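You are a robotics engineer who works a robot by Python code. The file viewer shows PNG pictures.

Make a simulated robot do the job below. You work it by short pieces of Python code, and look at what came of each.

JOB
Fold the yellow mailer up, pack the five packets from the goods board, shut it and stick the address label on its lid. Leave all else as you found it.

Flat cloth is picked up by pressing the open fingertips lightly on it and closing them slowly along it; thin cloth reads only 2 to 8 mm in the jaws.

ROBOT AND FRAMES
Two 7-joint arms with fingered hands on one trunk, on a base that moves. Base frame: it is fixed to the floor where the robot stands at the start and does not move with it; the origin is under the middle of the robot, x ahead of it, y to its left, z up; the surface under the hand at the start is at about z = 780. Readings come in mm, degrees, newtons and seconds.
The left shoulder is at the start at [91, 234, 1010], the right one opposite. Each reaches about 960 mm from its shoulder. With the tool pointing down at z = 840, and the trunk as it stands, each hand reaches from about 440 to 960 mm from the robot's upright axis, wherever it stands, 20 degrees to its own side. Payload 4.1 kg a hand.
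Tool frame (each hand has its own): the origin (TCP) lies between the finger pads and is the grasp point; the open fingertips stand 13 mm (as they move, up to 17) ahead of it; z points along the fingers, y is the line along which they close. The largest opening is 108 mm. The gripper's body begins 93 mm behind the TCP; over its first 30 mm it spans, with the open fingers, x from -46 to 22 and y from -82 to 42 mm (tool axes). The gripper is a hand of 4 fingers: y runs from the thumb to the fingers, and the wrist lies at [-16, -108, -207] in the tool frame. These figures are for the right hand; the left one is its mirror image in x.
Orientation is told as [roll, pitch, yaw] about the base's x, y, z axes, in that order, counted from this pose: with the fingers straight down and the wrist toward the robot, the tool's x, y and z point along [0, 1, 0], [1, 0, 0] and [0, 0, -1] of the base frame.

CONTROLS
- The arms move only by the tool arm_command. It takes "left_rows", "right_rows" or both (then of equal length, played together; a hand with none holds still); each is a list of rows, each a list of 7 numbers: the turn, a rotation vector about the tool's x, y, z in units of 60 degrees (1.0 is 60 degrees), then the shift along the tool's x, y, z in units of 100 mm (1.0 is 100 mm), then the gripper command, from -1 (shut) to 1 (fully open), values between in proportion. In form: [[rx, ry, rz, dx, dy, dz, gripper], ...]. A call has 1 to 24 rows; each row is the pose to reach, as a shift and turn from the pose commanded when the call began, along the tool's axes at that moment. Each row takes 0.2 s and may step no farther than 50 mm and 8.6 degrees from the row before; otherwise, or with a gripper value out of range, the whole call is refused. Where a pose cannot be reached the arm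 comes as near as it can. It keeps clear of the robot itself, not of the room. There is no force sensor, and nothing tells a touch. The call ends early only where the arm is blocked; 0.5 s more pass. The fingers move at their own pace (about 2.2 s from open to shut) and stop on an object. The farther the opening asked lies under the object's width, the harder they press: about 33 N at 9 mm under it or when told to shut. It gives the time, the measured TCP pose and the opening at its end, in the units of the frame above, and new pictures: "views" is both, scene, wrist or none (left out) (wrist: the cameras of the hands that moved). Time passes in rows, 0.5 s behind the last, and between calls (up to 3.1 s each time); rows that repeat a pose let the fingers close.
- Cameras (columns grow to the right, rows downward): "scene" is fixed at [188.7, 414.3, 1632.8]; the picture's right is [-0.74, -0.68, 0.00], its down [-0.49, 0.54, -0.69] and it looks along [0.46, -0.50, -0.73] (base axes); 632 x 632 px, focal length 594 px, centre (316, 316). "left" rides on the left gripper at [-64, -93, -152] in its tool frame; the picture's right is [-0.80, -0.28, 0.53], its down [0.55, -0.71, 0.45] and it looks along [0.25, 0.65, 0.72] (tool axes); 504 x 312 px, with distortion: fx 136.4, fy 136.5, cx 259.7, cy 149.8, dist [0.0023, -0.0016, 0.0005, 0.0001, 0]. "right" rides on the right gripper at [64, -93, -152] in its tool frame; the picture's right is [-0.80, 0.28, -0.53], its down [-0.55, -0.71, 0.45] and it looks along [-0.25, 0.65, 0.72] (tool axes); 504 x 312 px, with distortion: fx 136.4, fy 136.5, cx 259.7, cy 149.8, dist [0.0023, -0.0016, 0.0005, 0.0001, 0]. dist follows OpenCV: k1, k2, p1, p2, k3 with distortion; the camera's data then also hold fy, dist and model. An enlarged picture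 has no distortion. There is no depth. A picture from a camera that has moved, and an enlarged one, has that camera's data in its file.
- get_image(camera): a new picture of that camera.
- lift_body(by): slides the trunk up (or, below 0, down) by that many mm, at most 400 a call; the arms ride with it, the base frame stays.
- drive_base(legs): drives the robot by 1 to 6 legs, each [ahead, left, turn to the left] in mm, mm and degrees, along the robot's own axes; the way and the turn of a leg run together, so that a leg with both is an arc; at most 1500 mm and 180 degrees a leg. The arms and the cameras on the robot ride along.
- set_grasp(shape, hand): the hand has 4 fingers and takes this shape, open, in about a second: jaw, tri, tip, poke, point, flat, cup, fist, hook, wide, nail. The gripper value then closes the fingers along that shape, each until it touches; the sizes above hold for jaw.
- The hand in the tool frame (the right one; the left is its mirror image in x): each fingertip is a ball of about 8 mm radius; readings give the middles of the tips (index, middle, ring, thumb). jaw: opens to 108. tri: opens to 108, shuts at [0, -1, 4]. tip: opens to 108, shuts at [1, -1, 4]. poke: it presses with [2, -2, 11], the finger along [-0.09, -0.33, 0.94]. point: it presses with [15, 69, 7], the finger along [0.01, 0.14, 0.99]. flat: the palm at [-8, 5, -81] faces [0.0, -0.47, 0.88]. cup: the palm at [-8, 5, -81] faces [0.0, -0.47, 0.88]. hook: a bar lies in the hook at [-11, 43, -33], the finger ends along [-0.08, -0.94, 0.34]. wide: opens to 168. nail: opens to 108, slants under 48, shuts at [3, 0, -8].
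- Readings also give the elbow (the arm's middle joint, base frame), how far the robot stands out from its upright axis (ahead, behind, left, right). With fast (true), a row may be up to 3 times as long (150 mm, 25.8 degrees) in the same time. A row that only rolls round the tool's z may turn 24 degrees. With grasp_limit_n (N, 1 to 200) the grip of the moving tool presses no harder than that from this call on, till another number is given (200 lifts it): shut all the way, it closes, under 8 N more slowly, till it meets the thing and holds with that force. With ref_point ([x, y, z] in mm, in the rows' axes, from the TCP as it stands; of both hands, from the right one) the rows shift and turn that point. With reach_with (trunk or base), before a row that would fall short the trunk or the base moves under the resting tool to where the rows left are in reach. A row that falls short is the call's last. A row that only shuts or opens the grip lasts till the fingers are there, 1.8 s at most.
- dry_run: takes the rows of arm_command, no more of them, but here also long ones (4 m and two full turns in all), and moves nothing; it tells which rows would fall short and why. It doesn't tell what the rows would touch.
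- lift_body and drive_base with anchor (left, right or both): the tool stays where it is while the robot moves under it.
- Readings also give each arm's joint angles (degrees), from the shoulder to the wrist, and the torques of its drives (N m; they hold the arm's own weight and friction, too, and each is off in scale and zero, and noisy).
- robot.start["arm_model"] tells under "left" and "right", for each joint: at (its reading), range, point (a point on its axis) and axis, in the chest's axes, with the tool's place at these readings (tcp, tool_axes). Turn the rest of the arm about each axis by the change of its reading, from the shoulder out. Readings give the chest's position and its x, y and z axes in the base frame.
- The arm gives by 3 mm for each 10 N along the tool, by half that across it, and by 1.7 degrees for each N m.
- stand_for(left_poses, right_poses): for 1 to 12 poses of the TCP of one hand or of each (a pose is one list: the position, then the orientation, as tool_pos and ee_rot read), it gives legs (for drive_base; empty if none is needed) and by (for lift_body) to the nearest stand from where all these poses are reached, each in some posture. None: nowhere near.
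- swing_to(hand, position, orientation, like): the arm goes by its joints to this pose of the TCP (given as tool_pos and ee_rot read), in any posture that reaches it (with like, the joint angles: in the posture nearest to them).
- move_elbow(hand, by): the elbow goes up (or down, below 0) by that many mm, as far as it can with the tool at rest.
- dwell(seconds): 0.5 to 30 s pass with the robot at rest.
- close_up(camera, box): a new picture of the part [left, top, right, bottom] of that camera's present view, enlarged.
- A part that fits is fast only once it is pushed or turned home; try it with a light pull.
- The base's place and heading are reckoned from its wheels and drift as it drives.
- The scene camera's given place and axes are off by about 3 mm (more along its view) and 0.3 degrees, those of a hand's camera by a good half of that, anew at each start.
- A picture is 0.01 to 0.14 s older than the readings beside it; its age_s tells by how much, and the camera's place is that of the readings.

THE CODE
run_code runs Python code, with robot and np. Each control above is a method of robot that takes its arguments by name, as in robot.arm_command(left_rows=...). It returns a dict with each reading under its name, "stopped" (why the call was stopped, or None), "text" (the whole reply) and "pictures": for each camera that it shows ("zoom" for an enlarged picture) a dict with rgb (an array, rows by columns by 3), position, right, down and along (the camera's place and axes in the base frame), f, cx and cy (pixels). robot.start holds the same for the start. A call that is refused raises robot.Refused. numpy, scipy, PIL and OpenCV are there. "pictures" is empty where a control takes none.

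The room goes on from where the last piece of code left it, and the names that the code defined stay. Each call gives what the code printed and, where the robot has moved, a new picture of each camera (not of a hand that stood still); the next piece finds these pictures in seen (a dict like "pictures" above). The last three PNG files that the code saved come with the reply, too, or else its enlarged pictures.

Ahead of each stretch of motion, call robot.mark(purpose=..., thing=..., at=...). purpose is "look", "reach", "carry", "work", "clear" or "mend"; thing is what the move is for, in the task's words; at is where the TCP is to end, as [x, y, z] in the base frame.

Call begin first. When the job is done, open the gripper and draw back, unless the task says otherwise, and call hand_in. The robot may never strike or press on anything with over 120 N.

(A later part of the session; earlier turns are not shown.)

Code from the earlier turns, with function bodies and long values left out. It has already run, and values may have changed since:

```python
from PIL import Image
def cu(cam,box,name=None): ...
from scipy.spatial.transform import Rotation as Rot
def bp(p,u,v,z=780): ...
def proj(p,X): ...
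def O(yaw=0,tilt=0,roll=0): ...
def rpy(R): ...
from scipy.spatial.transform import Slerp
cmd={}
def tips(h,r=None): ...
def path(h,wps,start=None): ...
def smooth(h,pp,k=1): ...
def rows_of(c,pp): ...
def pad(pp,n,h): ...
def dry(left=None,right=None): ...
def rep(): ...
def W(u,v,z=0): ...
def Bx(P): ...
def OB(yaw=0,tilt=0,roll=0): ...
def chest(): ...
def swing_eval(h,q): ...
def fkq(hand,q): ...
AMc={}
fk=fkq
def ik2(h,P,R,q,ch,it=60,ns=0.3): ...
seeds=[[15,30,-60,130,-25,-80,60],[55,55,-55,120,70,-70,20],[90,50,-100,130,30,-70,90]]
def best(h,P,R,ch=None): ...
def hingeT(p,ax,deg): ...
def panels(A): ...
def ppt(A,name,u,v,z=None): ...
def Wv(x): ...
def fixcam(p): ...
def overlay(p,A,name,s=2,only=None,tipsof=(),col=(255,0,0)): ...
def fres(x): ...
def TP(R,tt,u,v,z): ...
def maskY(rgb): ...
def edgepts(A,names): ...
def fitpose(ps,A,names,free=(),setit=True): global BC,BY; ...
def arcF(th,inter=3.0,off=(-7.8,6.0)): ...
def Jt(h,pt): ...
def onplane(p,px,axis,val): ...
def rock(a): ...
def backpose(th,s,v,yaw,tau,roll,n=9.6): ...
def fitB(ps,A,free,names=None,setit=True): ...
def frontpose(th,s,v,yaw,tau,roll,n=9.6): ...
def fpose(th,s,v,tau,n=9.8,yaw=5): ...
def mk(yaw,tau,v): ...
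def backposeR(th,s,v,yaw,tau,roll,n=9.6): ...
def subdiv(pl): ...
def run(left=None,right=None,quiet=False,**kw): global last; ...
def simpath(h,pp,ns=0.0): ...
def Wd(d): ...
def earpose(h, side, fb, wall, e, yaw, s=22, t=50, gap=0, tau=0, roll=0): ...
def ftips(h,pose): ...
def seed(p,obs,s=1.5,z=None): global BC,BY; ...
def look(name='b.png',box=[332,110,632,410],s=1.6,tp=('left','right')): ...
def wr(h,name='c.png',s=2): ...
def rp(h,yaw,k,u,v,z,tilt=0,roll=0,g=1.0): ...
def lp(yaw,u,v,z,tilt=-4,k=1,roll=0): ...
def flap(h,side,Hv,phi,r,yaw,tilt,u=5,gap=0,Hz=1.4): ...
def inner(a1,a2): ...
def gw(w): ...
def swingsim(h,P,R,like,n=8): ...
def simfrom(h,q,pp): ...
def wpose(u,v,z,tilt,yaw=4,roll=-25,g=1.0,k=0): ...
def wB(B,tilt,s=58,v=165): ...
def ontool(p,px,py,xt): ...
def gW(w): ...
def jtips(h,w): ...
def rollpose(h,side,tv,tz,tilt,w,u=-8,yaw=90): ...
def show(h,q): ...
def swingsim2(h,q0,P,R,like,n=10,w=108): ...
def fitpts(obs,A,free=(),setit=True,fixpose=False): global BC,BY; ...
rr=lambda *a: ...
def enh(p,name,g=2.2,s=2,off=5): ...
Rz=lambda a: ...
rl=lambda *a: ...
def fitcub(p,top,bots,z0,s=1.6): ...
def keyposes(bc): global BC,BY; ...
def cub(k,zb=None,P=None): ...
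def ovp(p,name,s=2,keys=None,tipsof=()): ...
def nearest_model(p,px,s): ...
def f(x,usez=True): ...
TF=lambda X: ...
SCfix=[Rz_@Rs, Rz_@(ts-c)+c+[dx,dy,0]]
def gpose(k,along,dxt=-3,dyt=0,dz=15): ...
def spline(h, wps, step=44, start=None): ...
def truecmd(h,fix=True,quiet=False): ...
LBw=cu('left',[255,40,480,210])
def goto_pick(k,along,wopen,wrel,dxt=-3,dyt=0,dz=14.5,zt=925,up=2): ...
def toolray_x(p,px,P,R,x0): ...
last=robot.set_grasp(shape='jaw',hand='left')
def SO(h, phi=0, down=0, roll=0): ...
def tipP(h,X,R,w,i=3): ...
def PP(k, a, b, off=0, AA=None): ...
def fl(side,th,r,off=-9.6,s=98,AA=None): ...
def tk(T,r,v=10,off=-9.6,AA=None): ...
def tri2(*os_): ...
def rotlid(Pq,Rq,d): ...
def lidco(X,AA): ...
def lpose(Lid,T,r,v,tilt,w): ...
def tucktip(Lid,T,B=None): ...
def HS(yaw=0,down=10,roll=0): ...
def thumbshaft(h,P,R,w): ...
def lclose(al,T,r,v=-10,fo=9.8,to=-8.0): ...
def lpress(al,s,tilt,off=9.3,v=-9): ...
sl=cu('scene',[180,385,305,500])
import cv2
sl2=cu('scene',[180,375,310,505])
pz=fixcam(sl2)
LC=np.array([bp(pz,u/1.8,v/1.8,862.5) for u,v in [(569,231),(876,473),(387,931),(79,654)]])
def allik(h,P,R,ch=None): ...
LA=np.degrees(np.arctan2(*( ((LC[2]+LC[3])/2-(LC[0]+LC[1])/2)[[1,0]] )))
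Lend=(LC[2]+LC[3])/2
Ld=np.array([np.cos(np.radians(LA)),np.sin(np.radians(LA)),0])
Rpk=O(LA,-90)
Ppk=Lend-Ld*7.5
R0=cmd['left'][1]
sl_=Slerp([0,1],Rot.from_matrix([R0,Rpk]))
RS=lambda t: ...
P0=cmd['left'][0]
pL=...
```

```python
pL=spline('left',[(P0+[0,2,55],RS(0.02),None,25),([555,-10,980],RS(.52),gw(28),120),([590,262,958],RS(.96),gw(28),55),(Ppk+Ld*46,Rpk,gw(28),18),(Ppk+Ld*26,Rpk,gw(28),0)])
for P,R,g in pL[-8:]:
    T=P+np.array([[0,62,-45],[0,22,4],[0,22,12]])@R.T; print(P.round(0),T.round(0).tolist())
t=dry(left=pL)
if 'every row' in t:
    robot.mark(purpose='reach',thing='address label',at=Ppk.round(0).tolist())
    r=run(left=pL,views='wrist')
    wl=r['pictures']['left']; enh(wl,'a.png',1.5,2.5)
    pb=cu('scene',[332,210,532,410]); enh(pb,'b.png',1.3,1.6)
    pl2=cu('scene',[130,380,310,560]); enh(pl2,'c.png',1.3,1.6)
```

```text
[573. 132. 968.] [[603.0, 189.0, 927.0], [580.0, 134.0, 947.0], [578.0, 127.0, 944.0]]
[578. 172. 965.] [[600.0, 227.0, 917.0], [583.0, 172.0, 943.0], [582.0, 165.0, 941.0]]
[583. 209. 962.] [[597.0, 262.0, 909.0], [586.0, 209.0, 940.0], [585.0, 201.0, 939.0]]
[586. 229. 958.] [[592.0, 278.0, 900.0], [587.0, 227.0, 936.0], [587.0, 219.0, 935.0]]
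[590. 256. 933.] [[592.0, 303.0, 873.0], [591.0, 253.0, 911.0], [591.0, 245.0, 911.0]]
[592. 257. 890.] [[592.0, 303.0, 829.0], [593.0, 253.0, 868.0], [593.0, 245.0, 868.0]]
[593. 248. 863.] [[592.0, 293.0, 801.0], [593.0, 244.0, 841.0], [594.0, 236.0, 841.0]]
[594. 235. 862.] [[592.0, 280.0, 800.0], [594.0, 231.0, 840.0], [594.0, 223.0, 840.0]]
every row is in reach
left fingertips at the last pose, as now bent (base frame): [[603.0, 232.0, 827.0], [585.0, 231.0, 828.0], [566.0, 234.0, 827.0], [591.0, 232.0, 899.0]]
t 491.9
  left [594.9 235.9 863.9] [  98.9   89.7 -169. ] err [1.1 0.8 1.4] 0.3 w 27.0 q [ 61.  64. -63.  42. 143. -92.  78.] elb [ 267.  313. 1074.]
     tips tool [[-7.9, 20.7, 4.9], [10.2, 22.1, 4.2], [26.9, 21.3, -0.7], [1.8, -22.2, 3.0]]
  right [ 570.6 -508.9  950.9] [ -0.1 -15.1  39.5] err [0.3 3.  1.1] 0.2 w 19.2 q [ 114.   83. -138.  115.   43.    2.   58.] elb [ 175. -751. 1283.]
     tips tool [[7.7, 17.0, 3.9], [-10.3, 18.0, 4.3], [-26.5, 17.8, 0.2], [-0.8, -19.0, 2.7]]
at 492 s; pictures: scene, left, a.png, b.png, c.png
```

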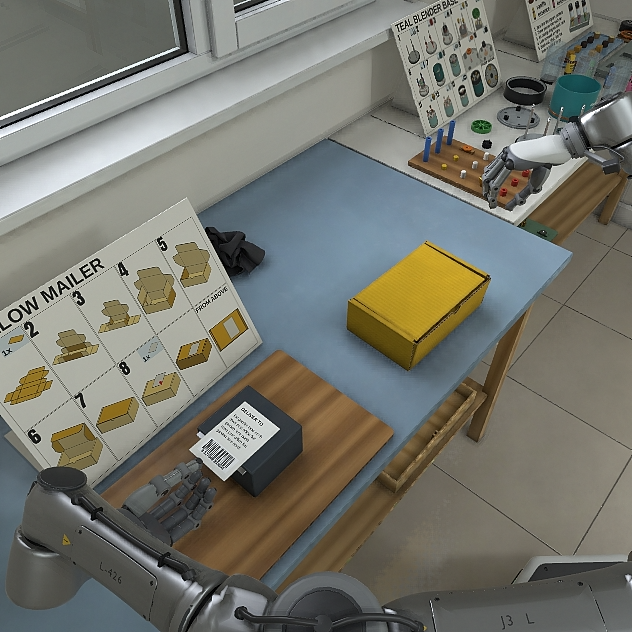

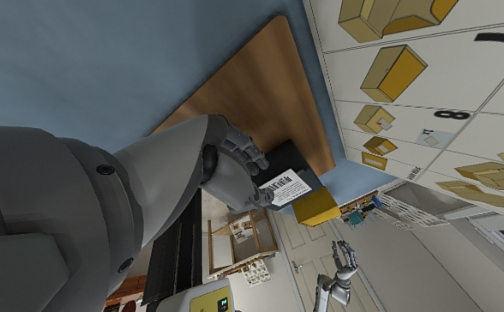

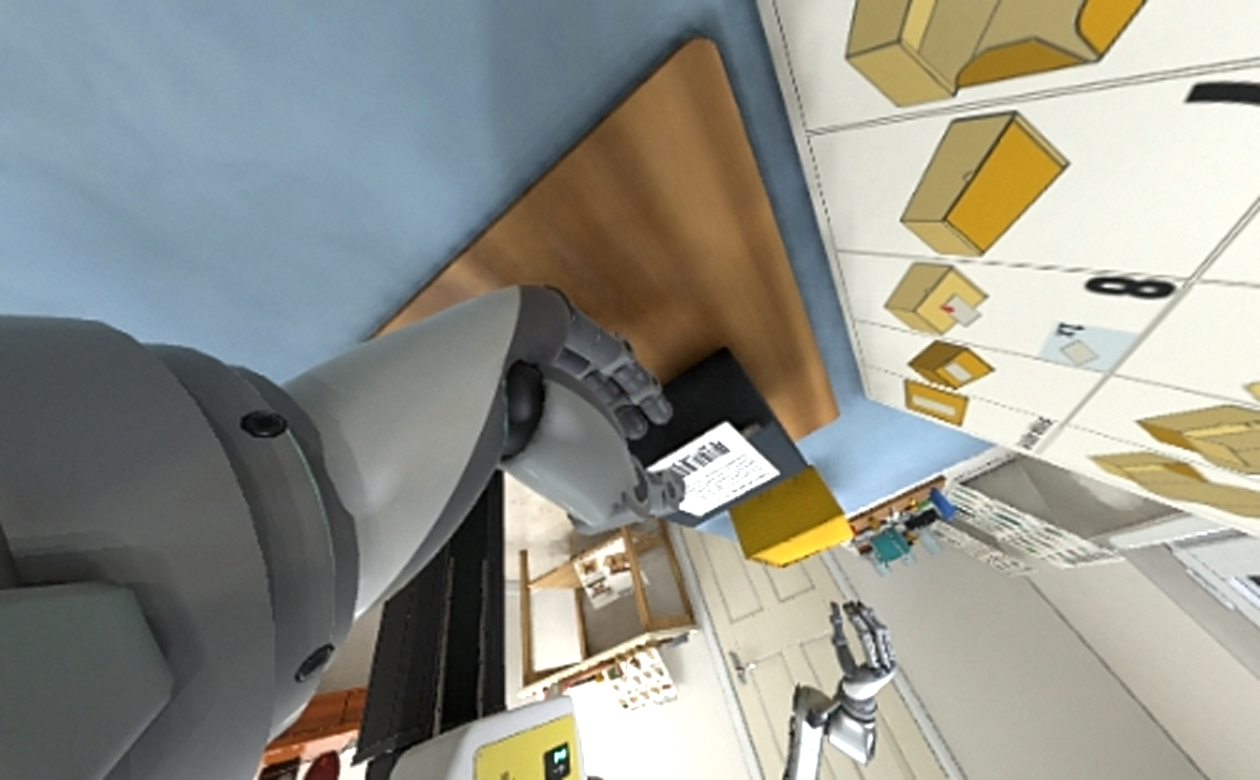

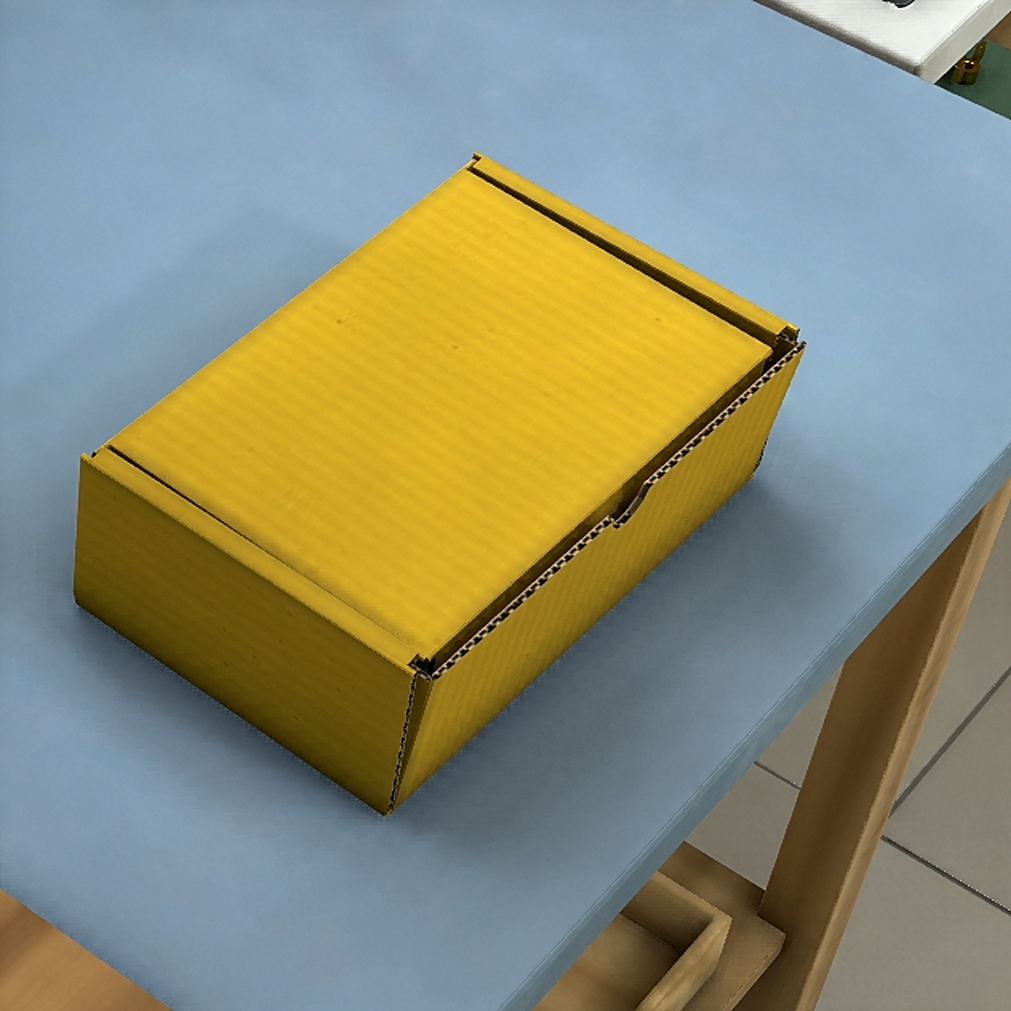

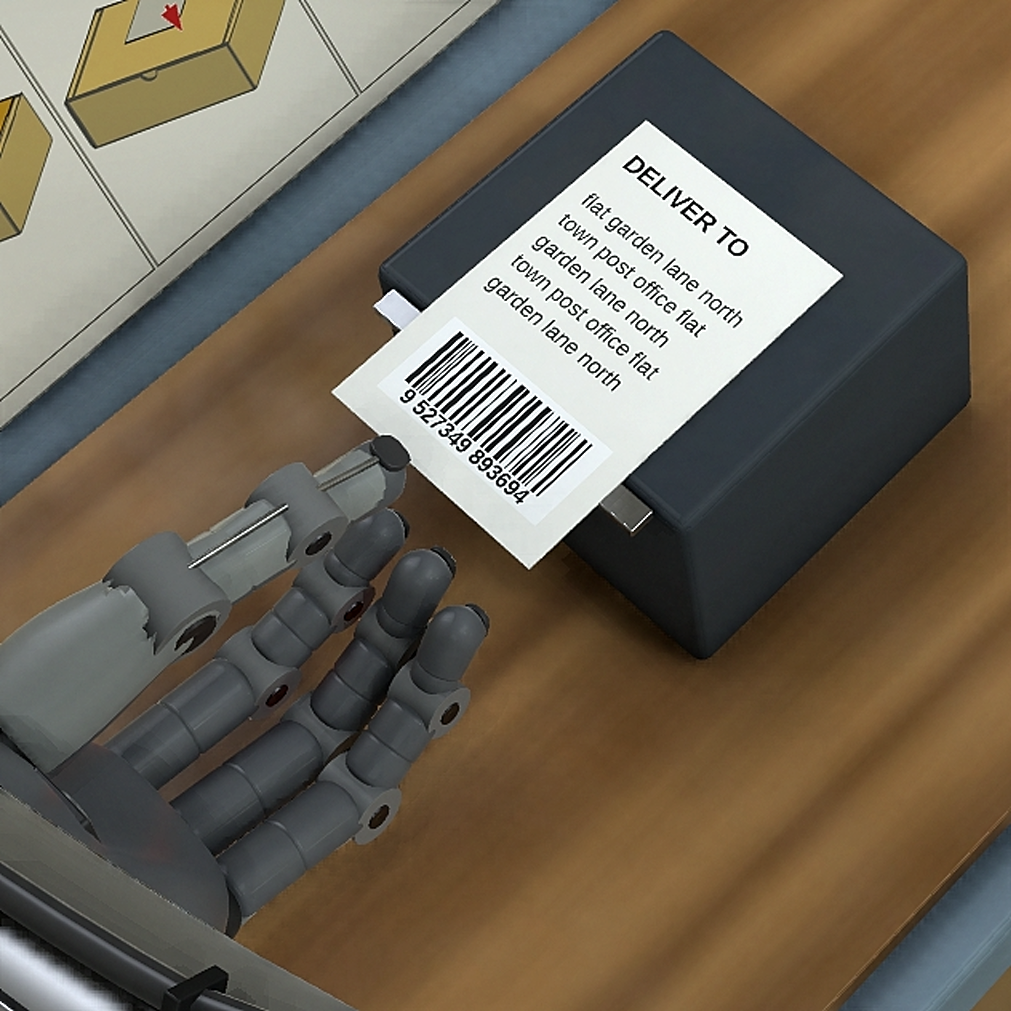

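```python
wz=cu('left',[225,135,335,225]); print(wz['rgb'].shape)
def marks(p,X,name,s=2,g=1.5):
    im=cv2.resize(p['rgb'],None,fx=s,fy=s,interpolation=cv2.INTER_CUBIC).astype(float); im=np.clip((im-5)*g,0,255).astype(np.uint8).copy()
    for x in X:
        u,v=proj(fixcam(p),x)*s; cv2.drawMarker(im,(int(round(u)),int(round(v))),(255,0,0),cv2.MARKER_CROSS,12,1)
    Image.fromarray(im).save(name)
marks(wz,list(LC)+list(tips('left')),'a.png',2.5,1.2)
marks(pl2,list(LC)+list(tips('left')),'b.png',1.6,1.3)
print(tips('left'))
```

```text
(313, 504, 3)
[[602.9 231.3 843.2]
 [584.7 231.3 841.9]
 [567.9 235.6 842.7]
 [593.3 232.9 886.1]]
at 492 s; pictures: a.png, b.png
```

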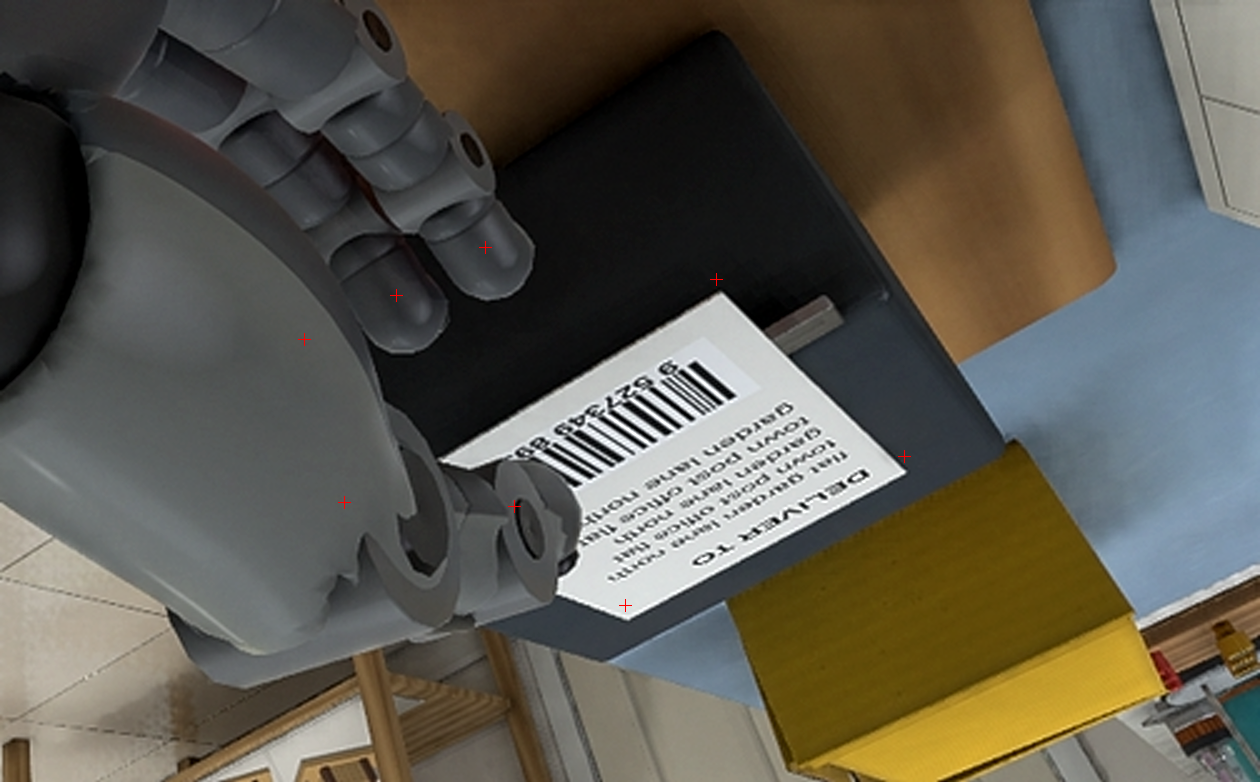

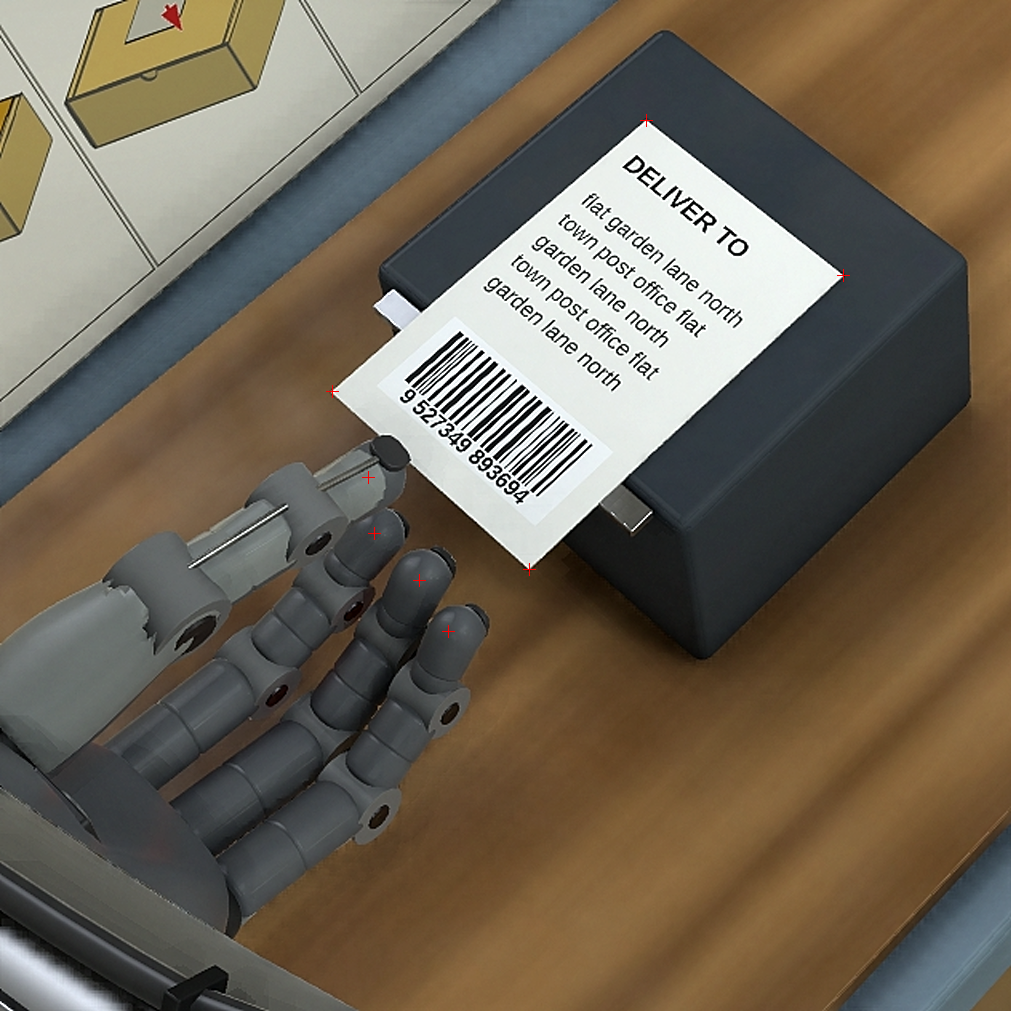

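```python
for a,b in zip([(722,292),(906,471),(627,619)],[(332,392),(646,120),(843,275)]):
    X,e=tri2((wz,a,2.5),(pl2,b,1.6)); print(X.round(1),e)
Ppk2=Ppk+[-0.8,-1.8,0.3]
robot.mark(purpose='reach',thing='address label',at=Ppk2.round(0).tolist())
pL=[[Ppk2+Ld*12,Rpk,gw(26)],[Ppk2+Ld*2,Rpk,gw(22)],[Ppk2,Rpk,gw(18)],[Ppk2,Rpk,-1]]
r=run(left=pL,grasp_limit_n=12)
wz=cu('left',[225,135,335,225]); marks(wz,list(LC),'a.png',2.5,1.2)
pl2=cu('scene',[160,380,310,530]); marks(pl2,list(LC),'b.png',1.6,1.3)
```

```text
[632.  218.  864.6] [0.7, 0.7]
[635.5 104.9 865.7] [0.3, 0.3]
[559.9 102.2 865.7] [0.5, 0.5]
t 494.3
  left [593.3 206.7 863.3] [  93.6   89.7 -174.3] err [-0.7 -0.6  0.5] 0.3 w 0.0 q [ 60.  67. -64.  53. 144. -85.  82.] elb [ 252.  326. 1080.]
     tips tool [[-8.3, 5.2, 4.3], [10.8, 4.6, 4.2], [26.6, 2.1, -0.2], [-1.1, -8.1, 3.1]]
  right [ 570.5 -509.   950.9] [ -0.1 -15.1  39.5] err [0.2 2.9 1.1] 0.2 w 19.2 q [ 114.   83. -138.  115.   43.    2.   58.] elb [ 175. -751. 1283.]
     tips tool [[7.7, 17.0, 3.9], [-10.3, 18.0, 4.3], [-26.5, 17.8, 0.2], [-0.8, -19.0, 2.7]]
at 494 s; pictures: scene, left, a.png, b.png
```

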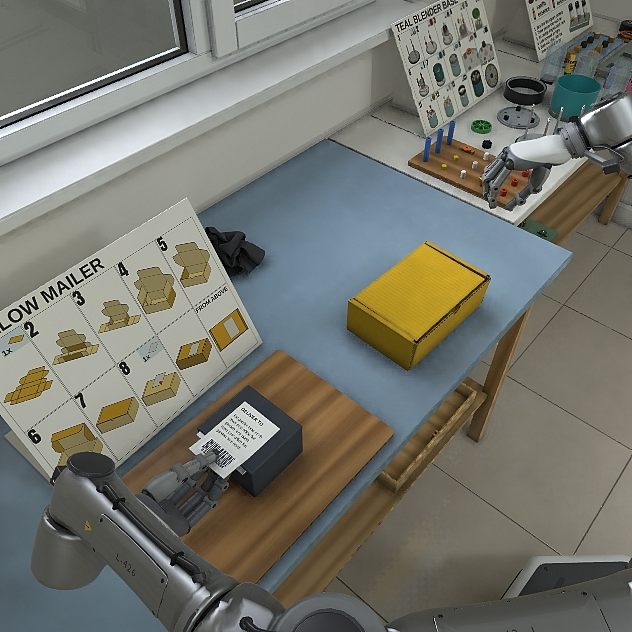

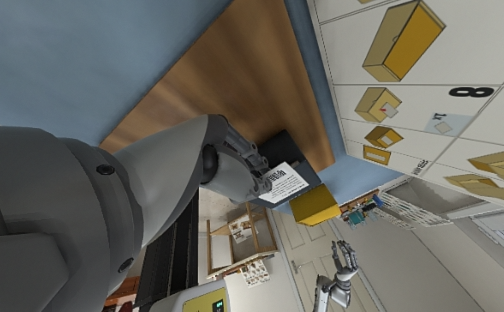

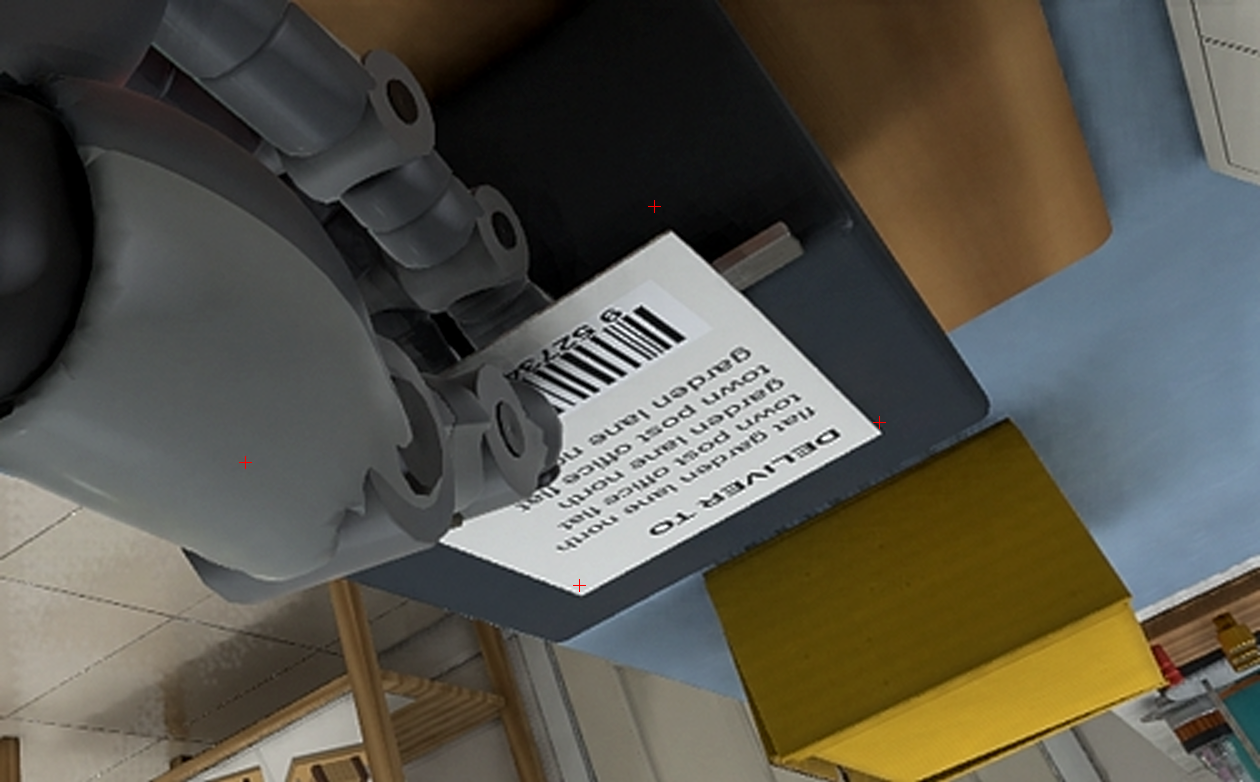

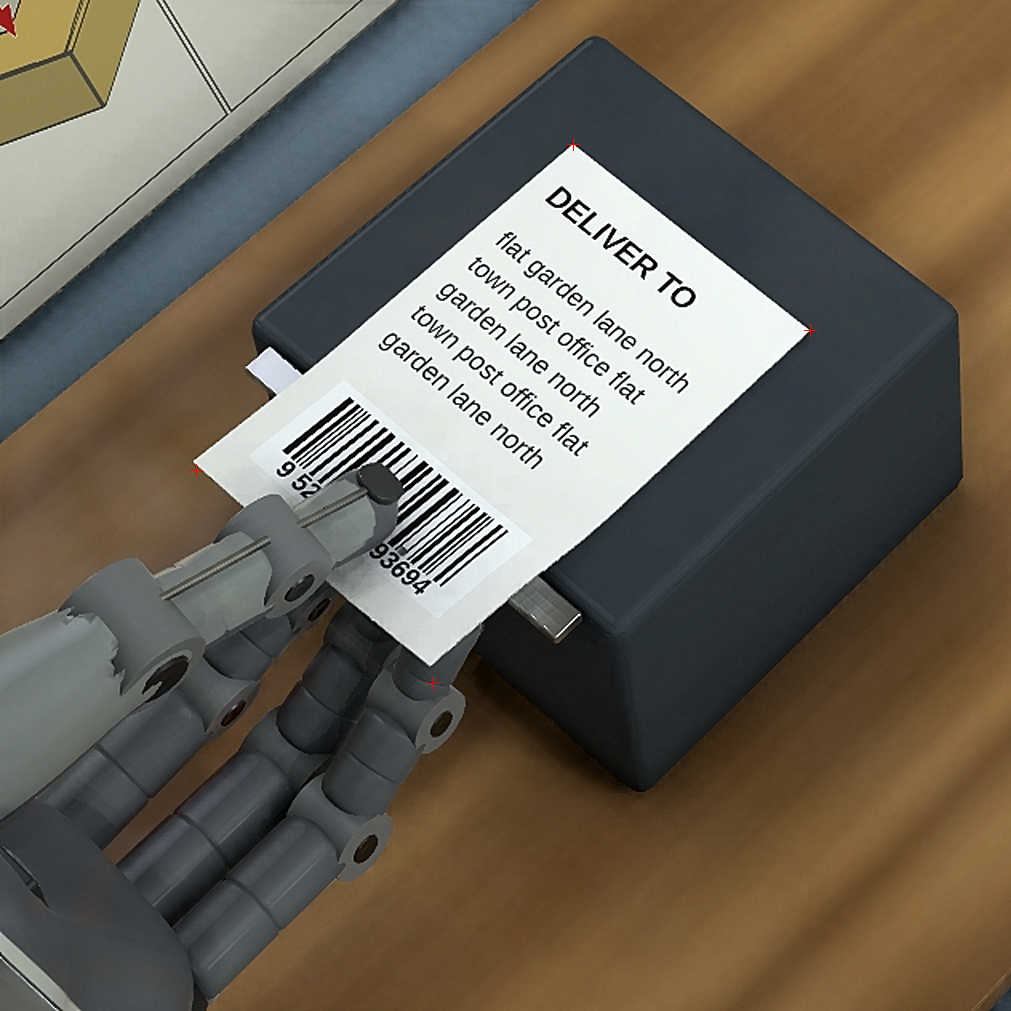

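```python
Ppeel=lambda h: Ppk2-Ld*(0.22*max(0,h-4))+[0,0,h]
pL=[[Ppeel(h),O(LA,-90+t),-1] for h,t in [(4,4),(10,9),(17,14),(25,18),(33,21),(41,23),(48,24),(53,25)]]
robot.mark(purpose='work',thing='address label',at=pL[-1][0].round(0).tolist())
t=dry(left=pL)
r=run(left=pL)
wz=cu('left',[215,115,345,235]); marks(wz,list(LC),'a.png',2.5,1.2)
pl2=cu('scene',[150,380,310,540]); marks(pl2,list(LC),'b.png',1.6,1.3)
```

```text
every row is in reach
left fingertips at the last pose, as now bent (base frame): [[603.0, 196.0, 910.0], [584.0, 195.0, 910.0], [567.0, 196.0, 914.0], [596.0, 191.0, 922.0]]
t 496.4
  left [593.8 194.7 914.6] [ 0.2 65.1 92.5] err [-0.6 -1.8 -1.2] 0.2 w 0.0 q [ 72.  77. -73.  78. 125. -76. 104.] elb [ 229.  344. 1162.]
     tips tool [[-7.9, 3.9, 4.5], [10.8, 4.6, 4.2], [27.4, 0.4, -0.2], [-0.9, -7.2, 3.2]]
  right [ 570.5 -509.3  950.5] [ -0.1 -15.1  39.5] err [0.2 2.6 0.7] 0.2 w 19.2 q [ 112.   83. -136.  115.   43.    2.   58.] elb [ 180. -752. 1280.]
     tips tool [[7.7, 17.0, 3.9], [-10.3, 18.0, 4.3], [-26.5, 17.8, 0.2], [-0.8, -19.0, 2.7]]
at 496 s; pictures: scene, left, a.png, b.png
```

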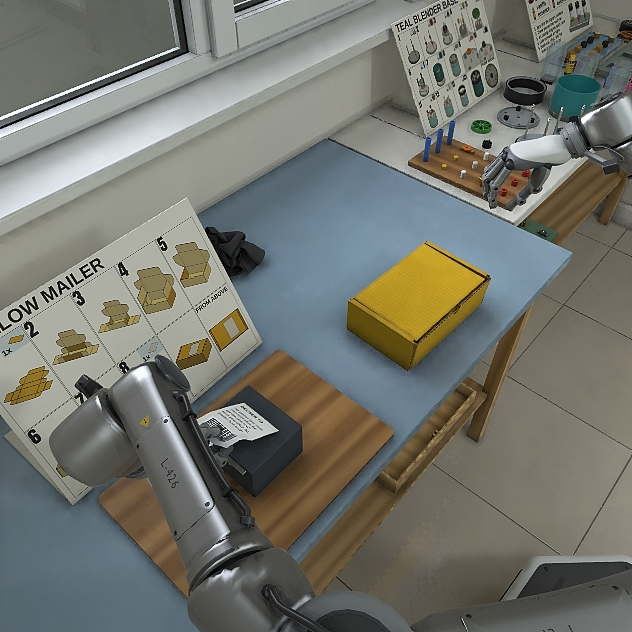

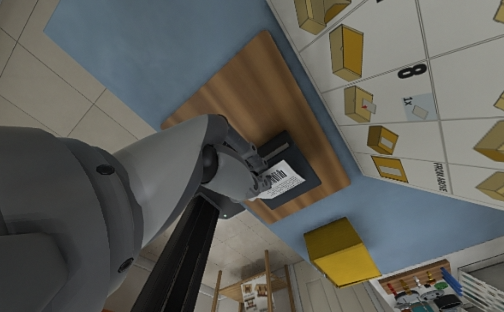

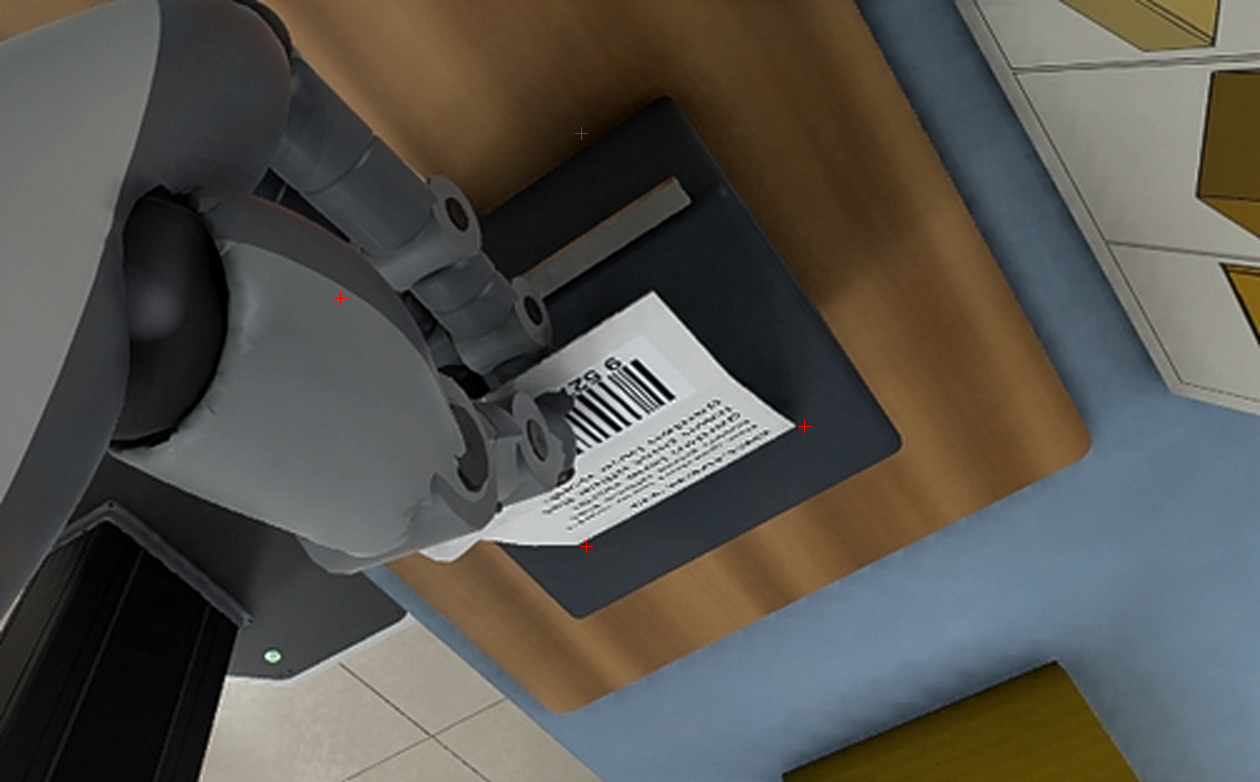

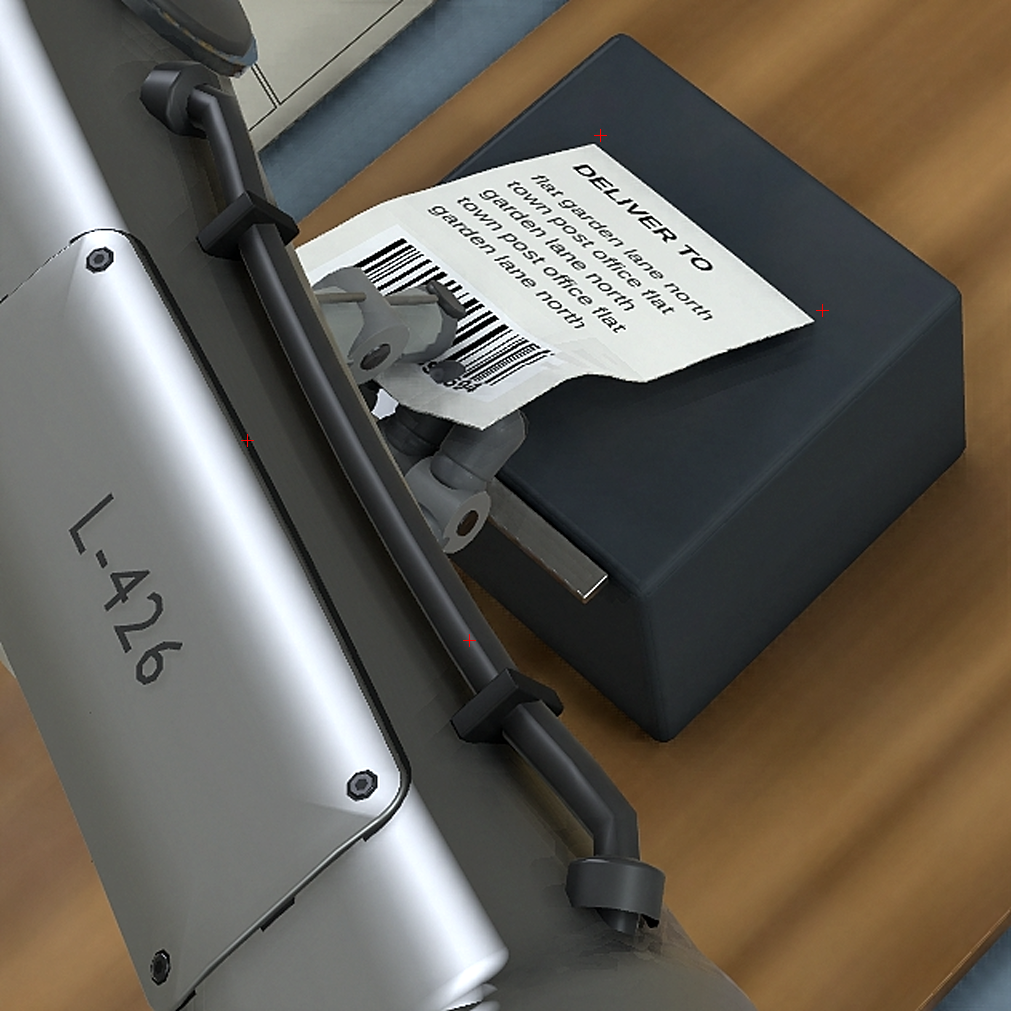

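```python
pz=fixcam(pb)
for nm,(u,v),z in [('lid BL',(106,447),860),('lid BR',(468,168),860),('lid FR',(773,352),860),('lid FL',(430,659),861),('wall FL',(430,678),859),('wall FR',(805,343),859),('bot FL',(388,815),780),('bot BL',(75,600),780)]:
    print(nm,Bx(bp(pz,u/1.6,v/1.6,z)).round(1))
P0=cmd['left'][0]
Rh=OB(180,-72); Ph=W(-58,-19,178)
pL=spline('left',[(P0+[0,-4,55],O(LA+3,-66),-1,30),([560,-40,1000],O(135,-70),-1,120),(Ph+[-10,70,22],OB(174,-72),-1,40),(Ph,Rh,-1,0)],step=40)
Rr=OB(75,15); Pr=W(45,-125,150)
pR=spline('right',[(Pr,Rr,gw(6),0)],step=20)
pR=[list(cmd['right'])]*(len(pL)-len(pR))+pR
print(len(pL),len(pR)); print(simpath('left',pL,ns=0.05)[::2]); print(simpath('right',pR,ns=0.05)[-1]); t=dry(left=pL,right=pR)
```

```text
lid BL [ 71.6 110.8  80.2]
lid BR [  71.7 -107.4   80.2]
lid FR [ -75.2 -100.2   80.2]
lid FL [-75.7 111.6  81.2]
wall FL [-80.  116.9  79.2]
wall FR [ -80.7 -113.8   79.2]
bot FL [-74.4 118.1   0.2]
bot BL [ 75.7 118.5   0.2]
16 16
[[  75.   78.  -73.   80.  126.  -78.  108.    0.  227.  349. 1176.]
 [  78.   83.  -74.   97.  123.  -66.  130.    0.  201.  361. 1196.]
 [  83.   84.  -79.  115.  110.  -52.  162.    0.  196.  360. 1212.]
 [  88.   81.  -86.  129.   85.  -46.  172.  112.  219.  344. 1222.]
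 [  61.   62.  -53.  137.   62.  -77.  172.  214.  279.  309. 1077.]
 [  42.  -23.   -7.  118.  -23. -115.  172.   68.  231. -149.  856.]
 [  40.  -23.  -13.  107.  -40. -115.  172.  135.  222. -149.  849.]
 [  41.  -23.  -14.   96.  -45. -113.  172.  201.  226. -150.  853.]]
[ 101.   61. -132.   79.   17.   45.   71.    0.  311. -662. 1241.]
left hand would fall short: row 7, 8, 9, 10, 11, 12, 13, 14, 15, 16 (row 7: joint 3, 7 at its end (1 is at the shoulder); short by 10.0 mm and 2.0 degrees; another posture of the arm reaches the last pose; with reach_with the robot looks for a place from which the rows are in reach)
left fingertips at the last pose, as now bent (base frame): [[537.0, -307.0, 953.0], [536.0, -325.0, 952.0], [534.0, -342.0, 957.0], [539.0, -315.0, 964.0]]
right fingertips at the last pose, as now bent (base frame): [[633.0, -403.0, 931.0], [651.0, -407.0, 931.0], [667.0, -412.0, 935.0], [632.0, -439.0, 922.0]]
at 496 s; pictures: scene
```

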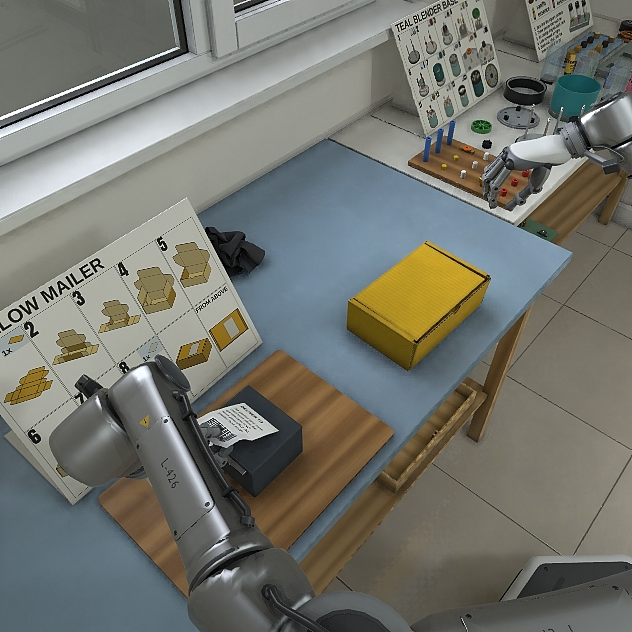

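```python
q0=np.array(last['left_joint angles'],float)
Pl=P0+[0,-6,62]; Rl=O(LA-6,-66)
q1,e,mg,pts=ik2('left',Pl,Rl,q0,chest(),it=20,ns=0.0); print(q1.round(0))
for like in ([105,22,-108,111,55,-70,-50],[115,25,-120,111,45,-60,-40]):
    q,e,mg,pts=ik2('left',Ph,Rh,like,chest(),it=40,ns=0.0); print('q',q.round(0),round(float(e),1),round(float(mg),1),'elb',pts[3].round(0))
    for t in np.linspace(0,1,11):
        p,r,pts,ax=fk('left',q1+(q-q1)*t); p=p+chest()
        print(round(t,1),'tcp',p.round(0),'z',r[:,2].round(2),'labelend',(p+r@[0,30,95]).round(0),'cam',(p+r@[-64,-93,-152]).round(0),'wr',(pts[5]+chest()).round(0),'elb',(pts[3]+chest()).round(0))
```

```text
[ 78.  75. -71.  73. 126. -86. 100.]
q [ 113.   21. -102.  113.   67.  -71.  -58.] 0.0 30.8 elb [ 374.  -20. 1272.]
0.0 tcp [594. 191. 978.] z [-0.1 -0.9 -0.4] labelend [589. 116. 912.] cam [ 665.  287. 1125.] wr [ 588.  336. 1161.] elb [ 246.  336. 1178.]
0.1 tcp [595. 132. 965.] z [-0.3 -0.8 -0.5] labelend [573.  69. 890.] cam [ 671.  184. 1130.] wr [ 614.  257. 1162.] elb [ 275.  311. 1180.]
0.2 tcp [592.  79. 954.] z [-0.5 -0.6 -0.6] labelend [559.  35. 871.] cam [ 655.   86. 1132.] wr [ 628.  175. 1164.] elb [ 302.  282. 1185.]
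0.3 tcp [588.  33. 946.] z [-0.6 -0.2 -0.8] labelend [552.  12. 855.] cam [ 622.    2. 1129.] wr [ 630.   92. 1168.] elb [ 326.  251. 1193.]
0.4 tcp [585.  -9. 941.] z [-0.6  0.1 -0.8] labelend [556.  -6. 846.] cam [ 580.  -64. 1122.] wr [ 621.   11. 1171.] elb [ 346.  216. 1202.]
0.5 tcp [585. -50. 940.] z [-0.4  0.4 -0.8] labelend [571. -26. 844.] cam [ 536. -111. 1112.] wr [ 599.  -66. 1173.] elb [ 362.  180. 1213.]
0.6 tcp [587. -93. 943.] z [-0.1  0.6 -0.8] labelend [595. -56. 850.] cam [ 498. -143. 1102.] wr [ 567. -138. 1172.] elb [ 374.  142. 1225.]
0.7 tcp [ 587. -142.  948.] z [ 0.3  0.7 -0.7] labelend [ 619. -100.  863.] cam [ 469. -167. 1094.] wr [ 527. -201. 1166.] elb [ 381.  102. 1238.]
0.8 tcp [ 581. -196.  955.] z [ 0.6  0.6 -0.5] labelend [ 636. -161.  879.] cam [ 449. -189. 1091.] wr [ 479. -256. 1157.] elb [ 383.   61. 1250.]
0.9 tcp [ 564. -256.  959.] z [ 0.9  0.3 -0.4] labelend [ 637. -236.  894.] cam [ 435. -215. 1091.] wr [ 426. -299. 1143.] elb [ 381.   21. 1262.]
1.0 tcp [ 534. -316.  958.] z [ 0.9 -0.  -0.3] labelend [ 615. -316.  900.] cam [ 419. -251. 1093.] wr [ 371. -330. 1125.] elb [ 374.  -20. 1272.]
q [ 124.   18. -113.  113.   71.  -57.  -53.] 0.0 30.7 elb [ 341.  -55. 1329.]
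0.0 tcp [594. 191. 978.] z [-0.1 -0.9 -0.4] labelend [589. 116. 912.] cam [ 665.  287. 1125.] wr [ 588.  336. 1161.] elb [ 246.  336. 1178.]
0.1 tcp [601. 125. 969.] z [-0.3 -0.8 -0.5] labelend [580.  62. 894.] cam [ 674.  179. 1135.] wr [ 615.  252. 1165.] elb [ 277.  308. 1185.]
0.2 tcp [601.  66. 962.] z [-0.5 -0.6 -0.7] labelend [571.  21. 878.] cam [ 659.   76. 1142.] wr [ 630.  165. 1172.] elb [ 306.  276. 1195.]
0.3 tcp [599.  13. 957.] z [-0.6 -0.3 -0.8] labelend [567. -10. 865.] cam [ 626.  -14. 1142.] wr [ 630.   78. 1180.] elb [ 330.  241. 1208.]
0.4 tcp [596. -35. 954.] z [-0.5  0.1 -0.8] labelend [572. -35. 858.] cam [ 581.  -84. 1137.] wr [ 618.   -7. 1186.] elb [ 348.  203. 1224.]
0.5 tcp [594. -79. 955.] z [-0.3  0.4 -0.9] labelend [585. -60. 857.] cam [ 535. -134. 1126.] wr [ 594.  -86. 1189.] elb [ 362.  162. 1242.]
0.6 tcp [ 592. -124.  957.] z [-0.   0.6 -0.8] labelend [605. -91. 864.] cam [ 494. -167. 1114.] wr [ 559. -157. 1187.] elb [ 369.  120. 1261.]
0.7 tcp [ 588. -170.  962.] z [ 0.3  0.6 -0.7] labelend [ 625. -134.  877.] cam [ 463. -188. 1103.] wr [ 517. -219. 1180.] elb [ 371.   76. 1280.]
0.8 tcp [ 579. -219.  966.] z [ 0.7  0.5 -0.6] labelend [ 637. -188.  891.] cam [ 443. -205. 1097.] wr [ 469. -269. 1166.] elb [ 366.   32. 1298.]
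0.9 tcp [ 562. -269.  965.] z [ 0.9  0.3 -0.4] labelend [ 635. -252.  901.] cam [ 430. -224. 1094.] wr [ 420. -306. 1148.] elb [ 356.  -12. 1315.]
1.0 tcp [ 534. -316.  958.] z [ 0.9 -0.  -0.3] labelend [ 615. -316.  900.] cam [ 419. -251. 1093.] wr [ 371. -330. 1125.] elb [ 341.  -55. 1329.]
at 496 s; pictures: none, as the robot has not moved
```

```python
Pl=P0+[0,-35,105]; Rl=O(LA-18,-64)
pL=spline('left',[(P0+[0,-5,55],O(LA-6,-65),-1,30),(Pl,Rl,-1,0)],step=38)
Ph=W(-58,-19,212); Rh=OB(180,-72)
q1,e,mg,pts=ik2('left',Pl,Rl,q0,chest(),it=20,ns=0.0); print(q1.round(0),e)
q,e,mg,pts=ik2('left',Ph,Rh,[124,18,-113,113,71,-57,-53],chest(),it=40,ns=0.0); print(q.round(0),e,mg,pts[3].round(0))
zs=[]
for t in np.linspace(0,1,11):
    p,r,pts,ax=fk('left',q1+(q-q1)*t); p=p+chest(); zs.append((p.round(0).tolist(),round(float((p+r@[0,30,95])[2]))))
print(zs)
t=dry(left=pL)
if 'every row' in t and min(z[1] for z in zs)>890:
    robot.mark(purpose='carry',thing='address label',at=W(-50,-19,105).round(0).tolist())
    r=run(left=pL,quiet=True)
    r=robot.swing_to(hand='left',position=Ph.tolist(),orientation=[float(x) for x in rpy(Rh)],like=[float(x) for x in q]); last=r
    print(r['stopped']); cmd['left'][0]=Ph; cmd['left'][1]=Rh; truecmd('left'); rep()
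    wz=cu('left',[215,115,345,235]); marks(wz,[],'a.png',2.5,1.2)
    pl2=cu('scene',[332,150,552,370]); marks(pl2,[],'b.png',1.6,1.3)
```

```text
[ 83.  70. -71.  68. 125. -96.  94.] 1.3578614236343518e-13
[ 127.   20. -111.  113.   76.  -57.  -56.] 2.610999709011398e-13 30.525802164618355 [ 328.  -49. 1352.]
[([594.0, 162.0, 1021.0], 952), ([601.0, 103.0, 1015.0], 938), ([602.0, 49.0, 1011.0], 924), ([601.0, -0.0, 1007.0], 914), ([600.0, -45.0, 1005.0], 908), ([599.0, -89.0, 1005.0], 909), ([597.0, -132.0, 1007.0], 916), ([592.0, -178.0, 1009.0], 926), ([581.0, -225.0, 1009.0], 936), ([562.0, -273.0, 1004.0], 941), ([534.0, -316.0, 992.0], 934)]
every row is in reach
left fingertips at the last pose, as now bent (base frame): [[602.0, 158.0, 1016.0], [584.0, 163.0, 1015.0], [568.0, 170.0, 1020.0], [594.0, 156.0, 1026.0]]
Traceback (most recent call last):
  File "code260", line 15, in <module>
    r=robot.swing_to(hand='left',position=Ph.tolist(),orientation=[float(x) for x in rpy(Rh)],like=[float(x) for x in q]); last=r
Refused: it found no way there; nothing moved
at 498 s; pictures: scene, left
```

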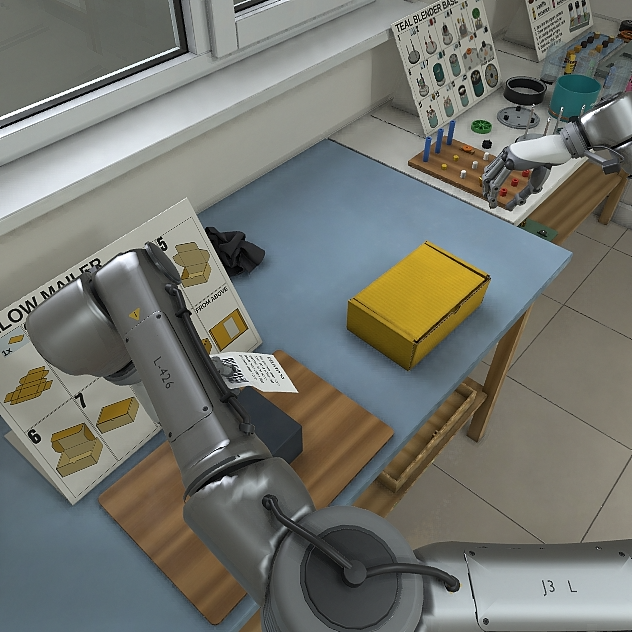

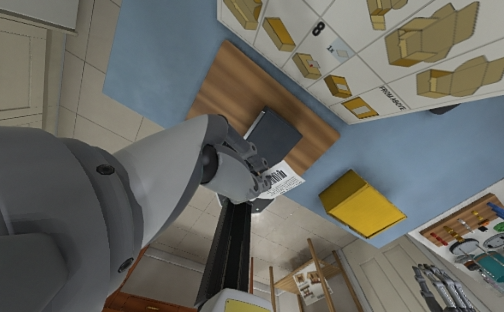

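```python
print(rpy(Rh)); rep()
wz=cu('left',[215,125,335,225]); marks(wz,[],'a.png',2.5,1.2)
pl2=cu('scene',[200,320,310,430]); marks(pl2,[],'b.png',1.6,1.3)
def jpath(h,qa,qb,n,g,Pa=None,Ra=None,Pb=None,Rb=None):
    out=[]
    for t in np.linspace(0,1,n+1):
        p,r,pts,ax=fk(h,qa+(qb-qa)*t); out.append([p+chest(),r,g])
    if Pa is not None:
        dP=Pa-out[0][0]; dR=Rot.from_matrix(Ra@out[0][1].T).as_rotvec()
        for i,o in enumerate(out): k=1-i/n; o[0]=o[0]+k*dP; o[1]=Rot.from_rotvec(k*dR).as_matrix()@o[1]
    return out[1:]
qa=np.array(last['left_joint angles'],float)
qb,e,mg,pts=ik2('left',Ph,Rh,[108,22,-100,111,60,-72,-55],chest(),it=40,ns=0.0); print(qb.round(0),pts[3])
pj=jpath('left',qa,qb,24,-1,cmd['left'][0],cmd['left'][1])
print([round(float(np.degrees(Rot.from_matrix(a[1].T@b[1]).magnitude())),1) for a,b in zip(pj[:-1],pj[1:])])
t=dry(left=pj)
```

```text
[  0.   72.  179.5]
t 497.8
  left [ 595.5  161.4 1020.1] [ 0.1 63.8 74.4] err [ 1.1 -0.1 -0.7] 0.2 w 0.0 q [ 82.  71. -69.  69. 124. -96.  94.] elb [ 270.  312. 1194.]
     tips tool [[-7.9, 3.9, 4.5], [10.8, 4.6, 4.2], [27.4, 0.4, -0.2], [-0.9, -7.6, 3.1]]
  right [ 570.5 -509.1  951. ] [ -0.1 -15.1  39.5] err [0.2 2.8 1.2] 0.2 w 19.2 q [ 112.   84. -136.  115.   43.    2.   58.] elb [ 180. -755. 1282.]
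     tips tool [[7.7, 17.0, 3.9], [-10.3, 18.0, 4.3], [-26.5, 17.8, 0.2], [-0.8, -19.0, 2.7]]
[113.  23. -97. 113.  70. -74. -61.] [ 372.5   -8.8 1280.4]
[10.1, 10.2, 10.3, 10.4, 10.5, 10.5, 10.6, 10.7, 10.8, 10.8, 10.9, 11.0, 11.0, 11.1, 11.1, 11.1, 11.2, 11.2, 11.3, 11.3, 11.3, 11.3, 11.4]
left hand would fall short: row 18, 19, 20, 21, 22, 23, 24 (row 18: joint 5, 7 at its end (1 is at the shoulder); short by 7.0 mm and 102.0 degrees; another posture of the arm reaches the last pose; with reach_with the robot looks for a place from which the rows are in reach)
left fingertips at the last pose, as now bent (base frame): [[537.0, -307.0, 987.0], [536.0, -325.0, 986.0], [534.0, -342.0, 991.0], [540.0, -314.0, 999.0]]
at 498 s; pictures: scene, a.png, b.png
```

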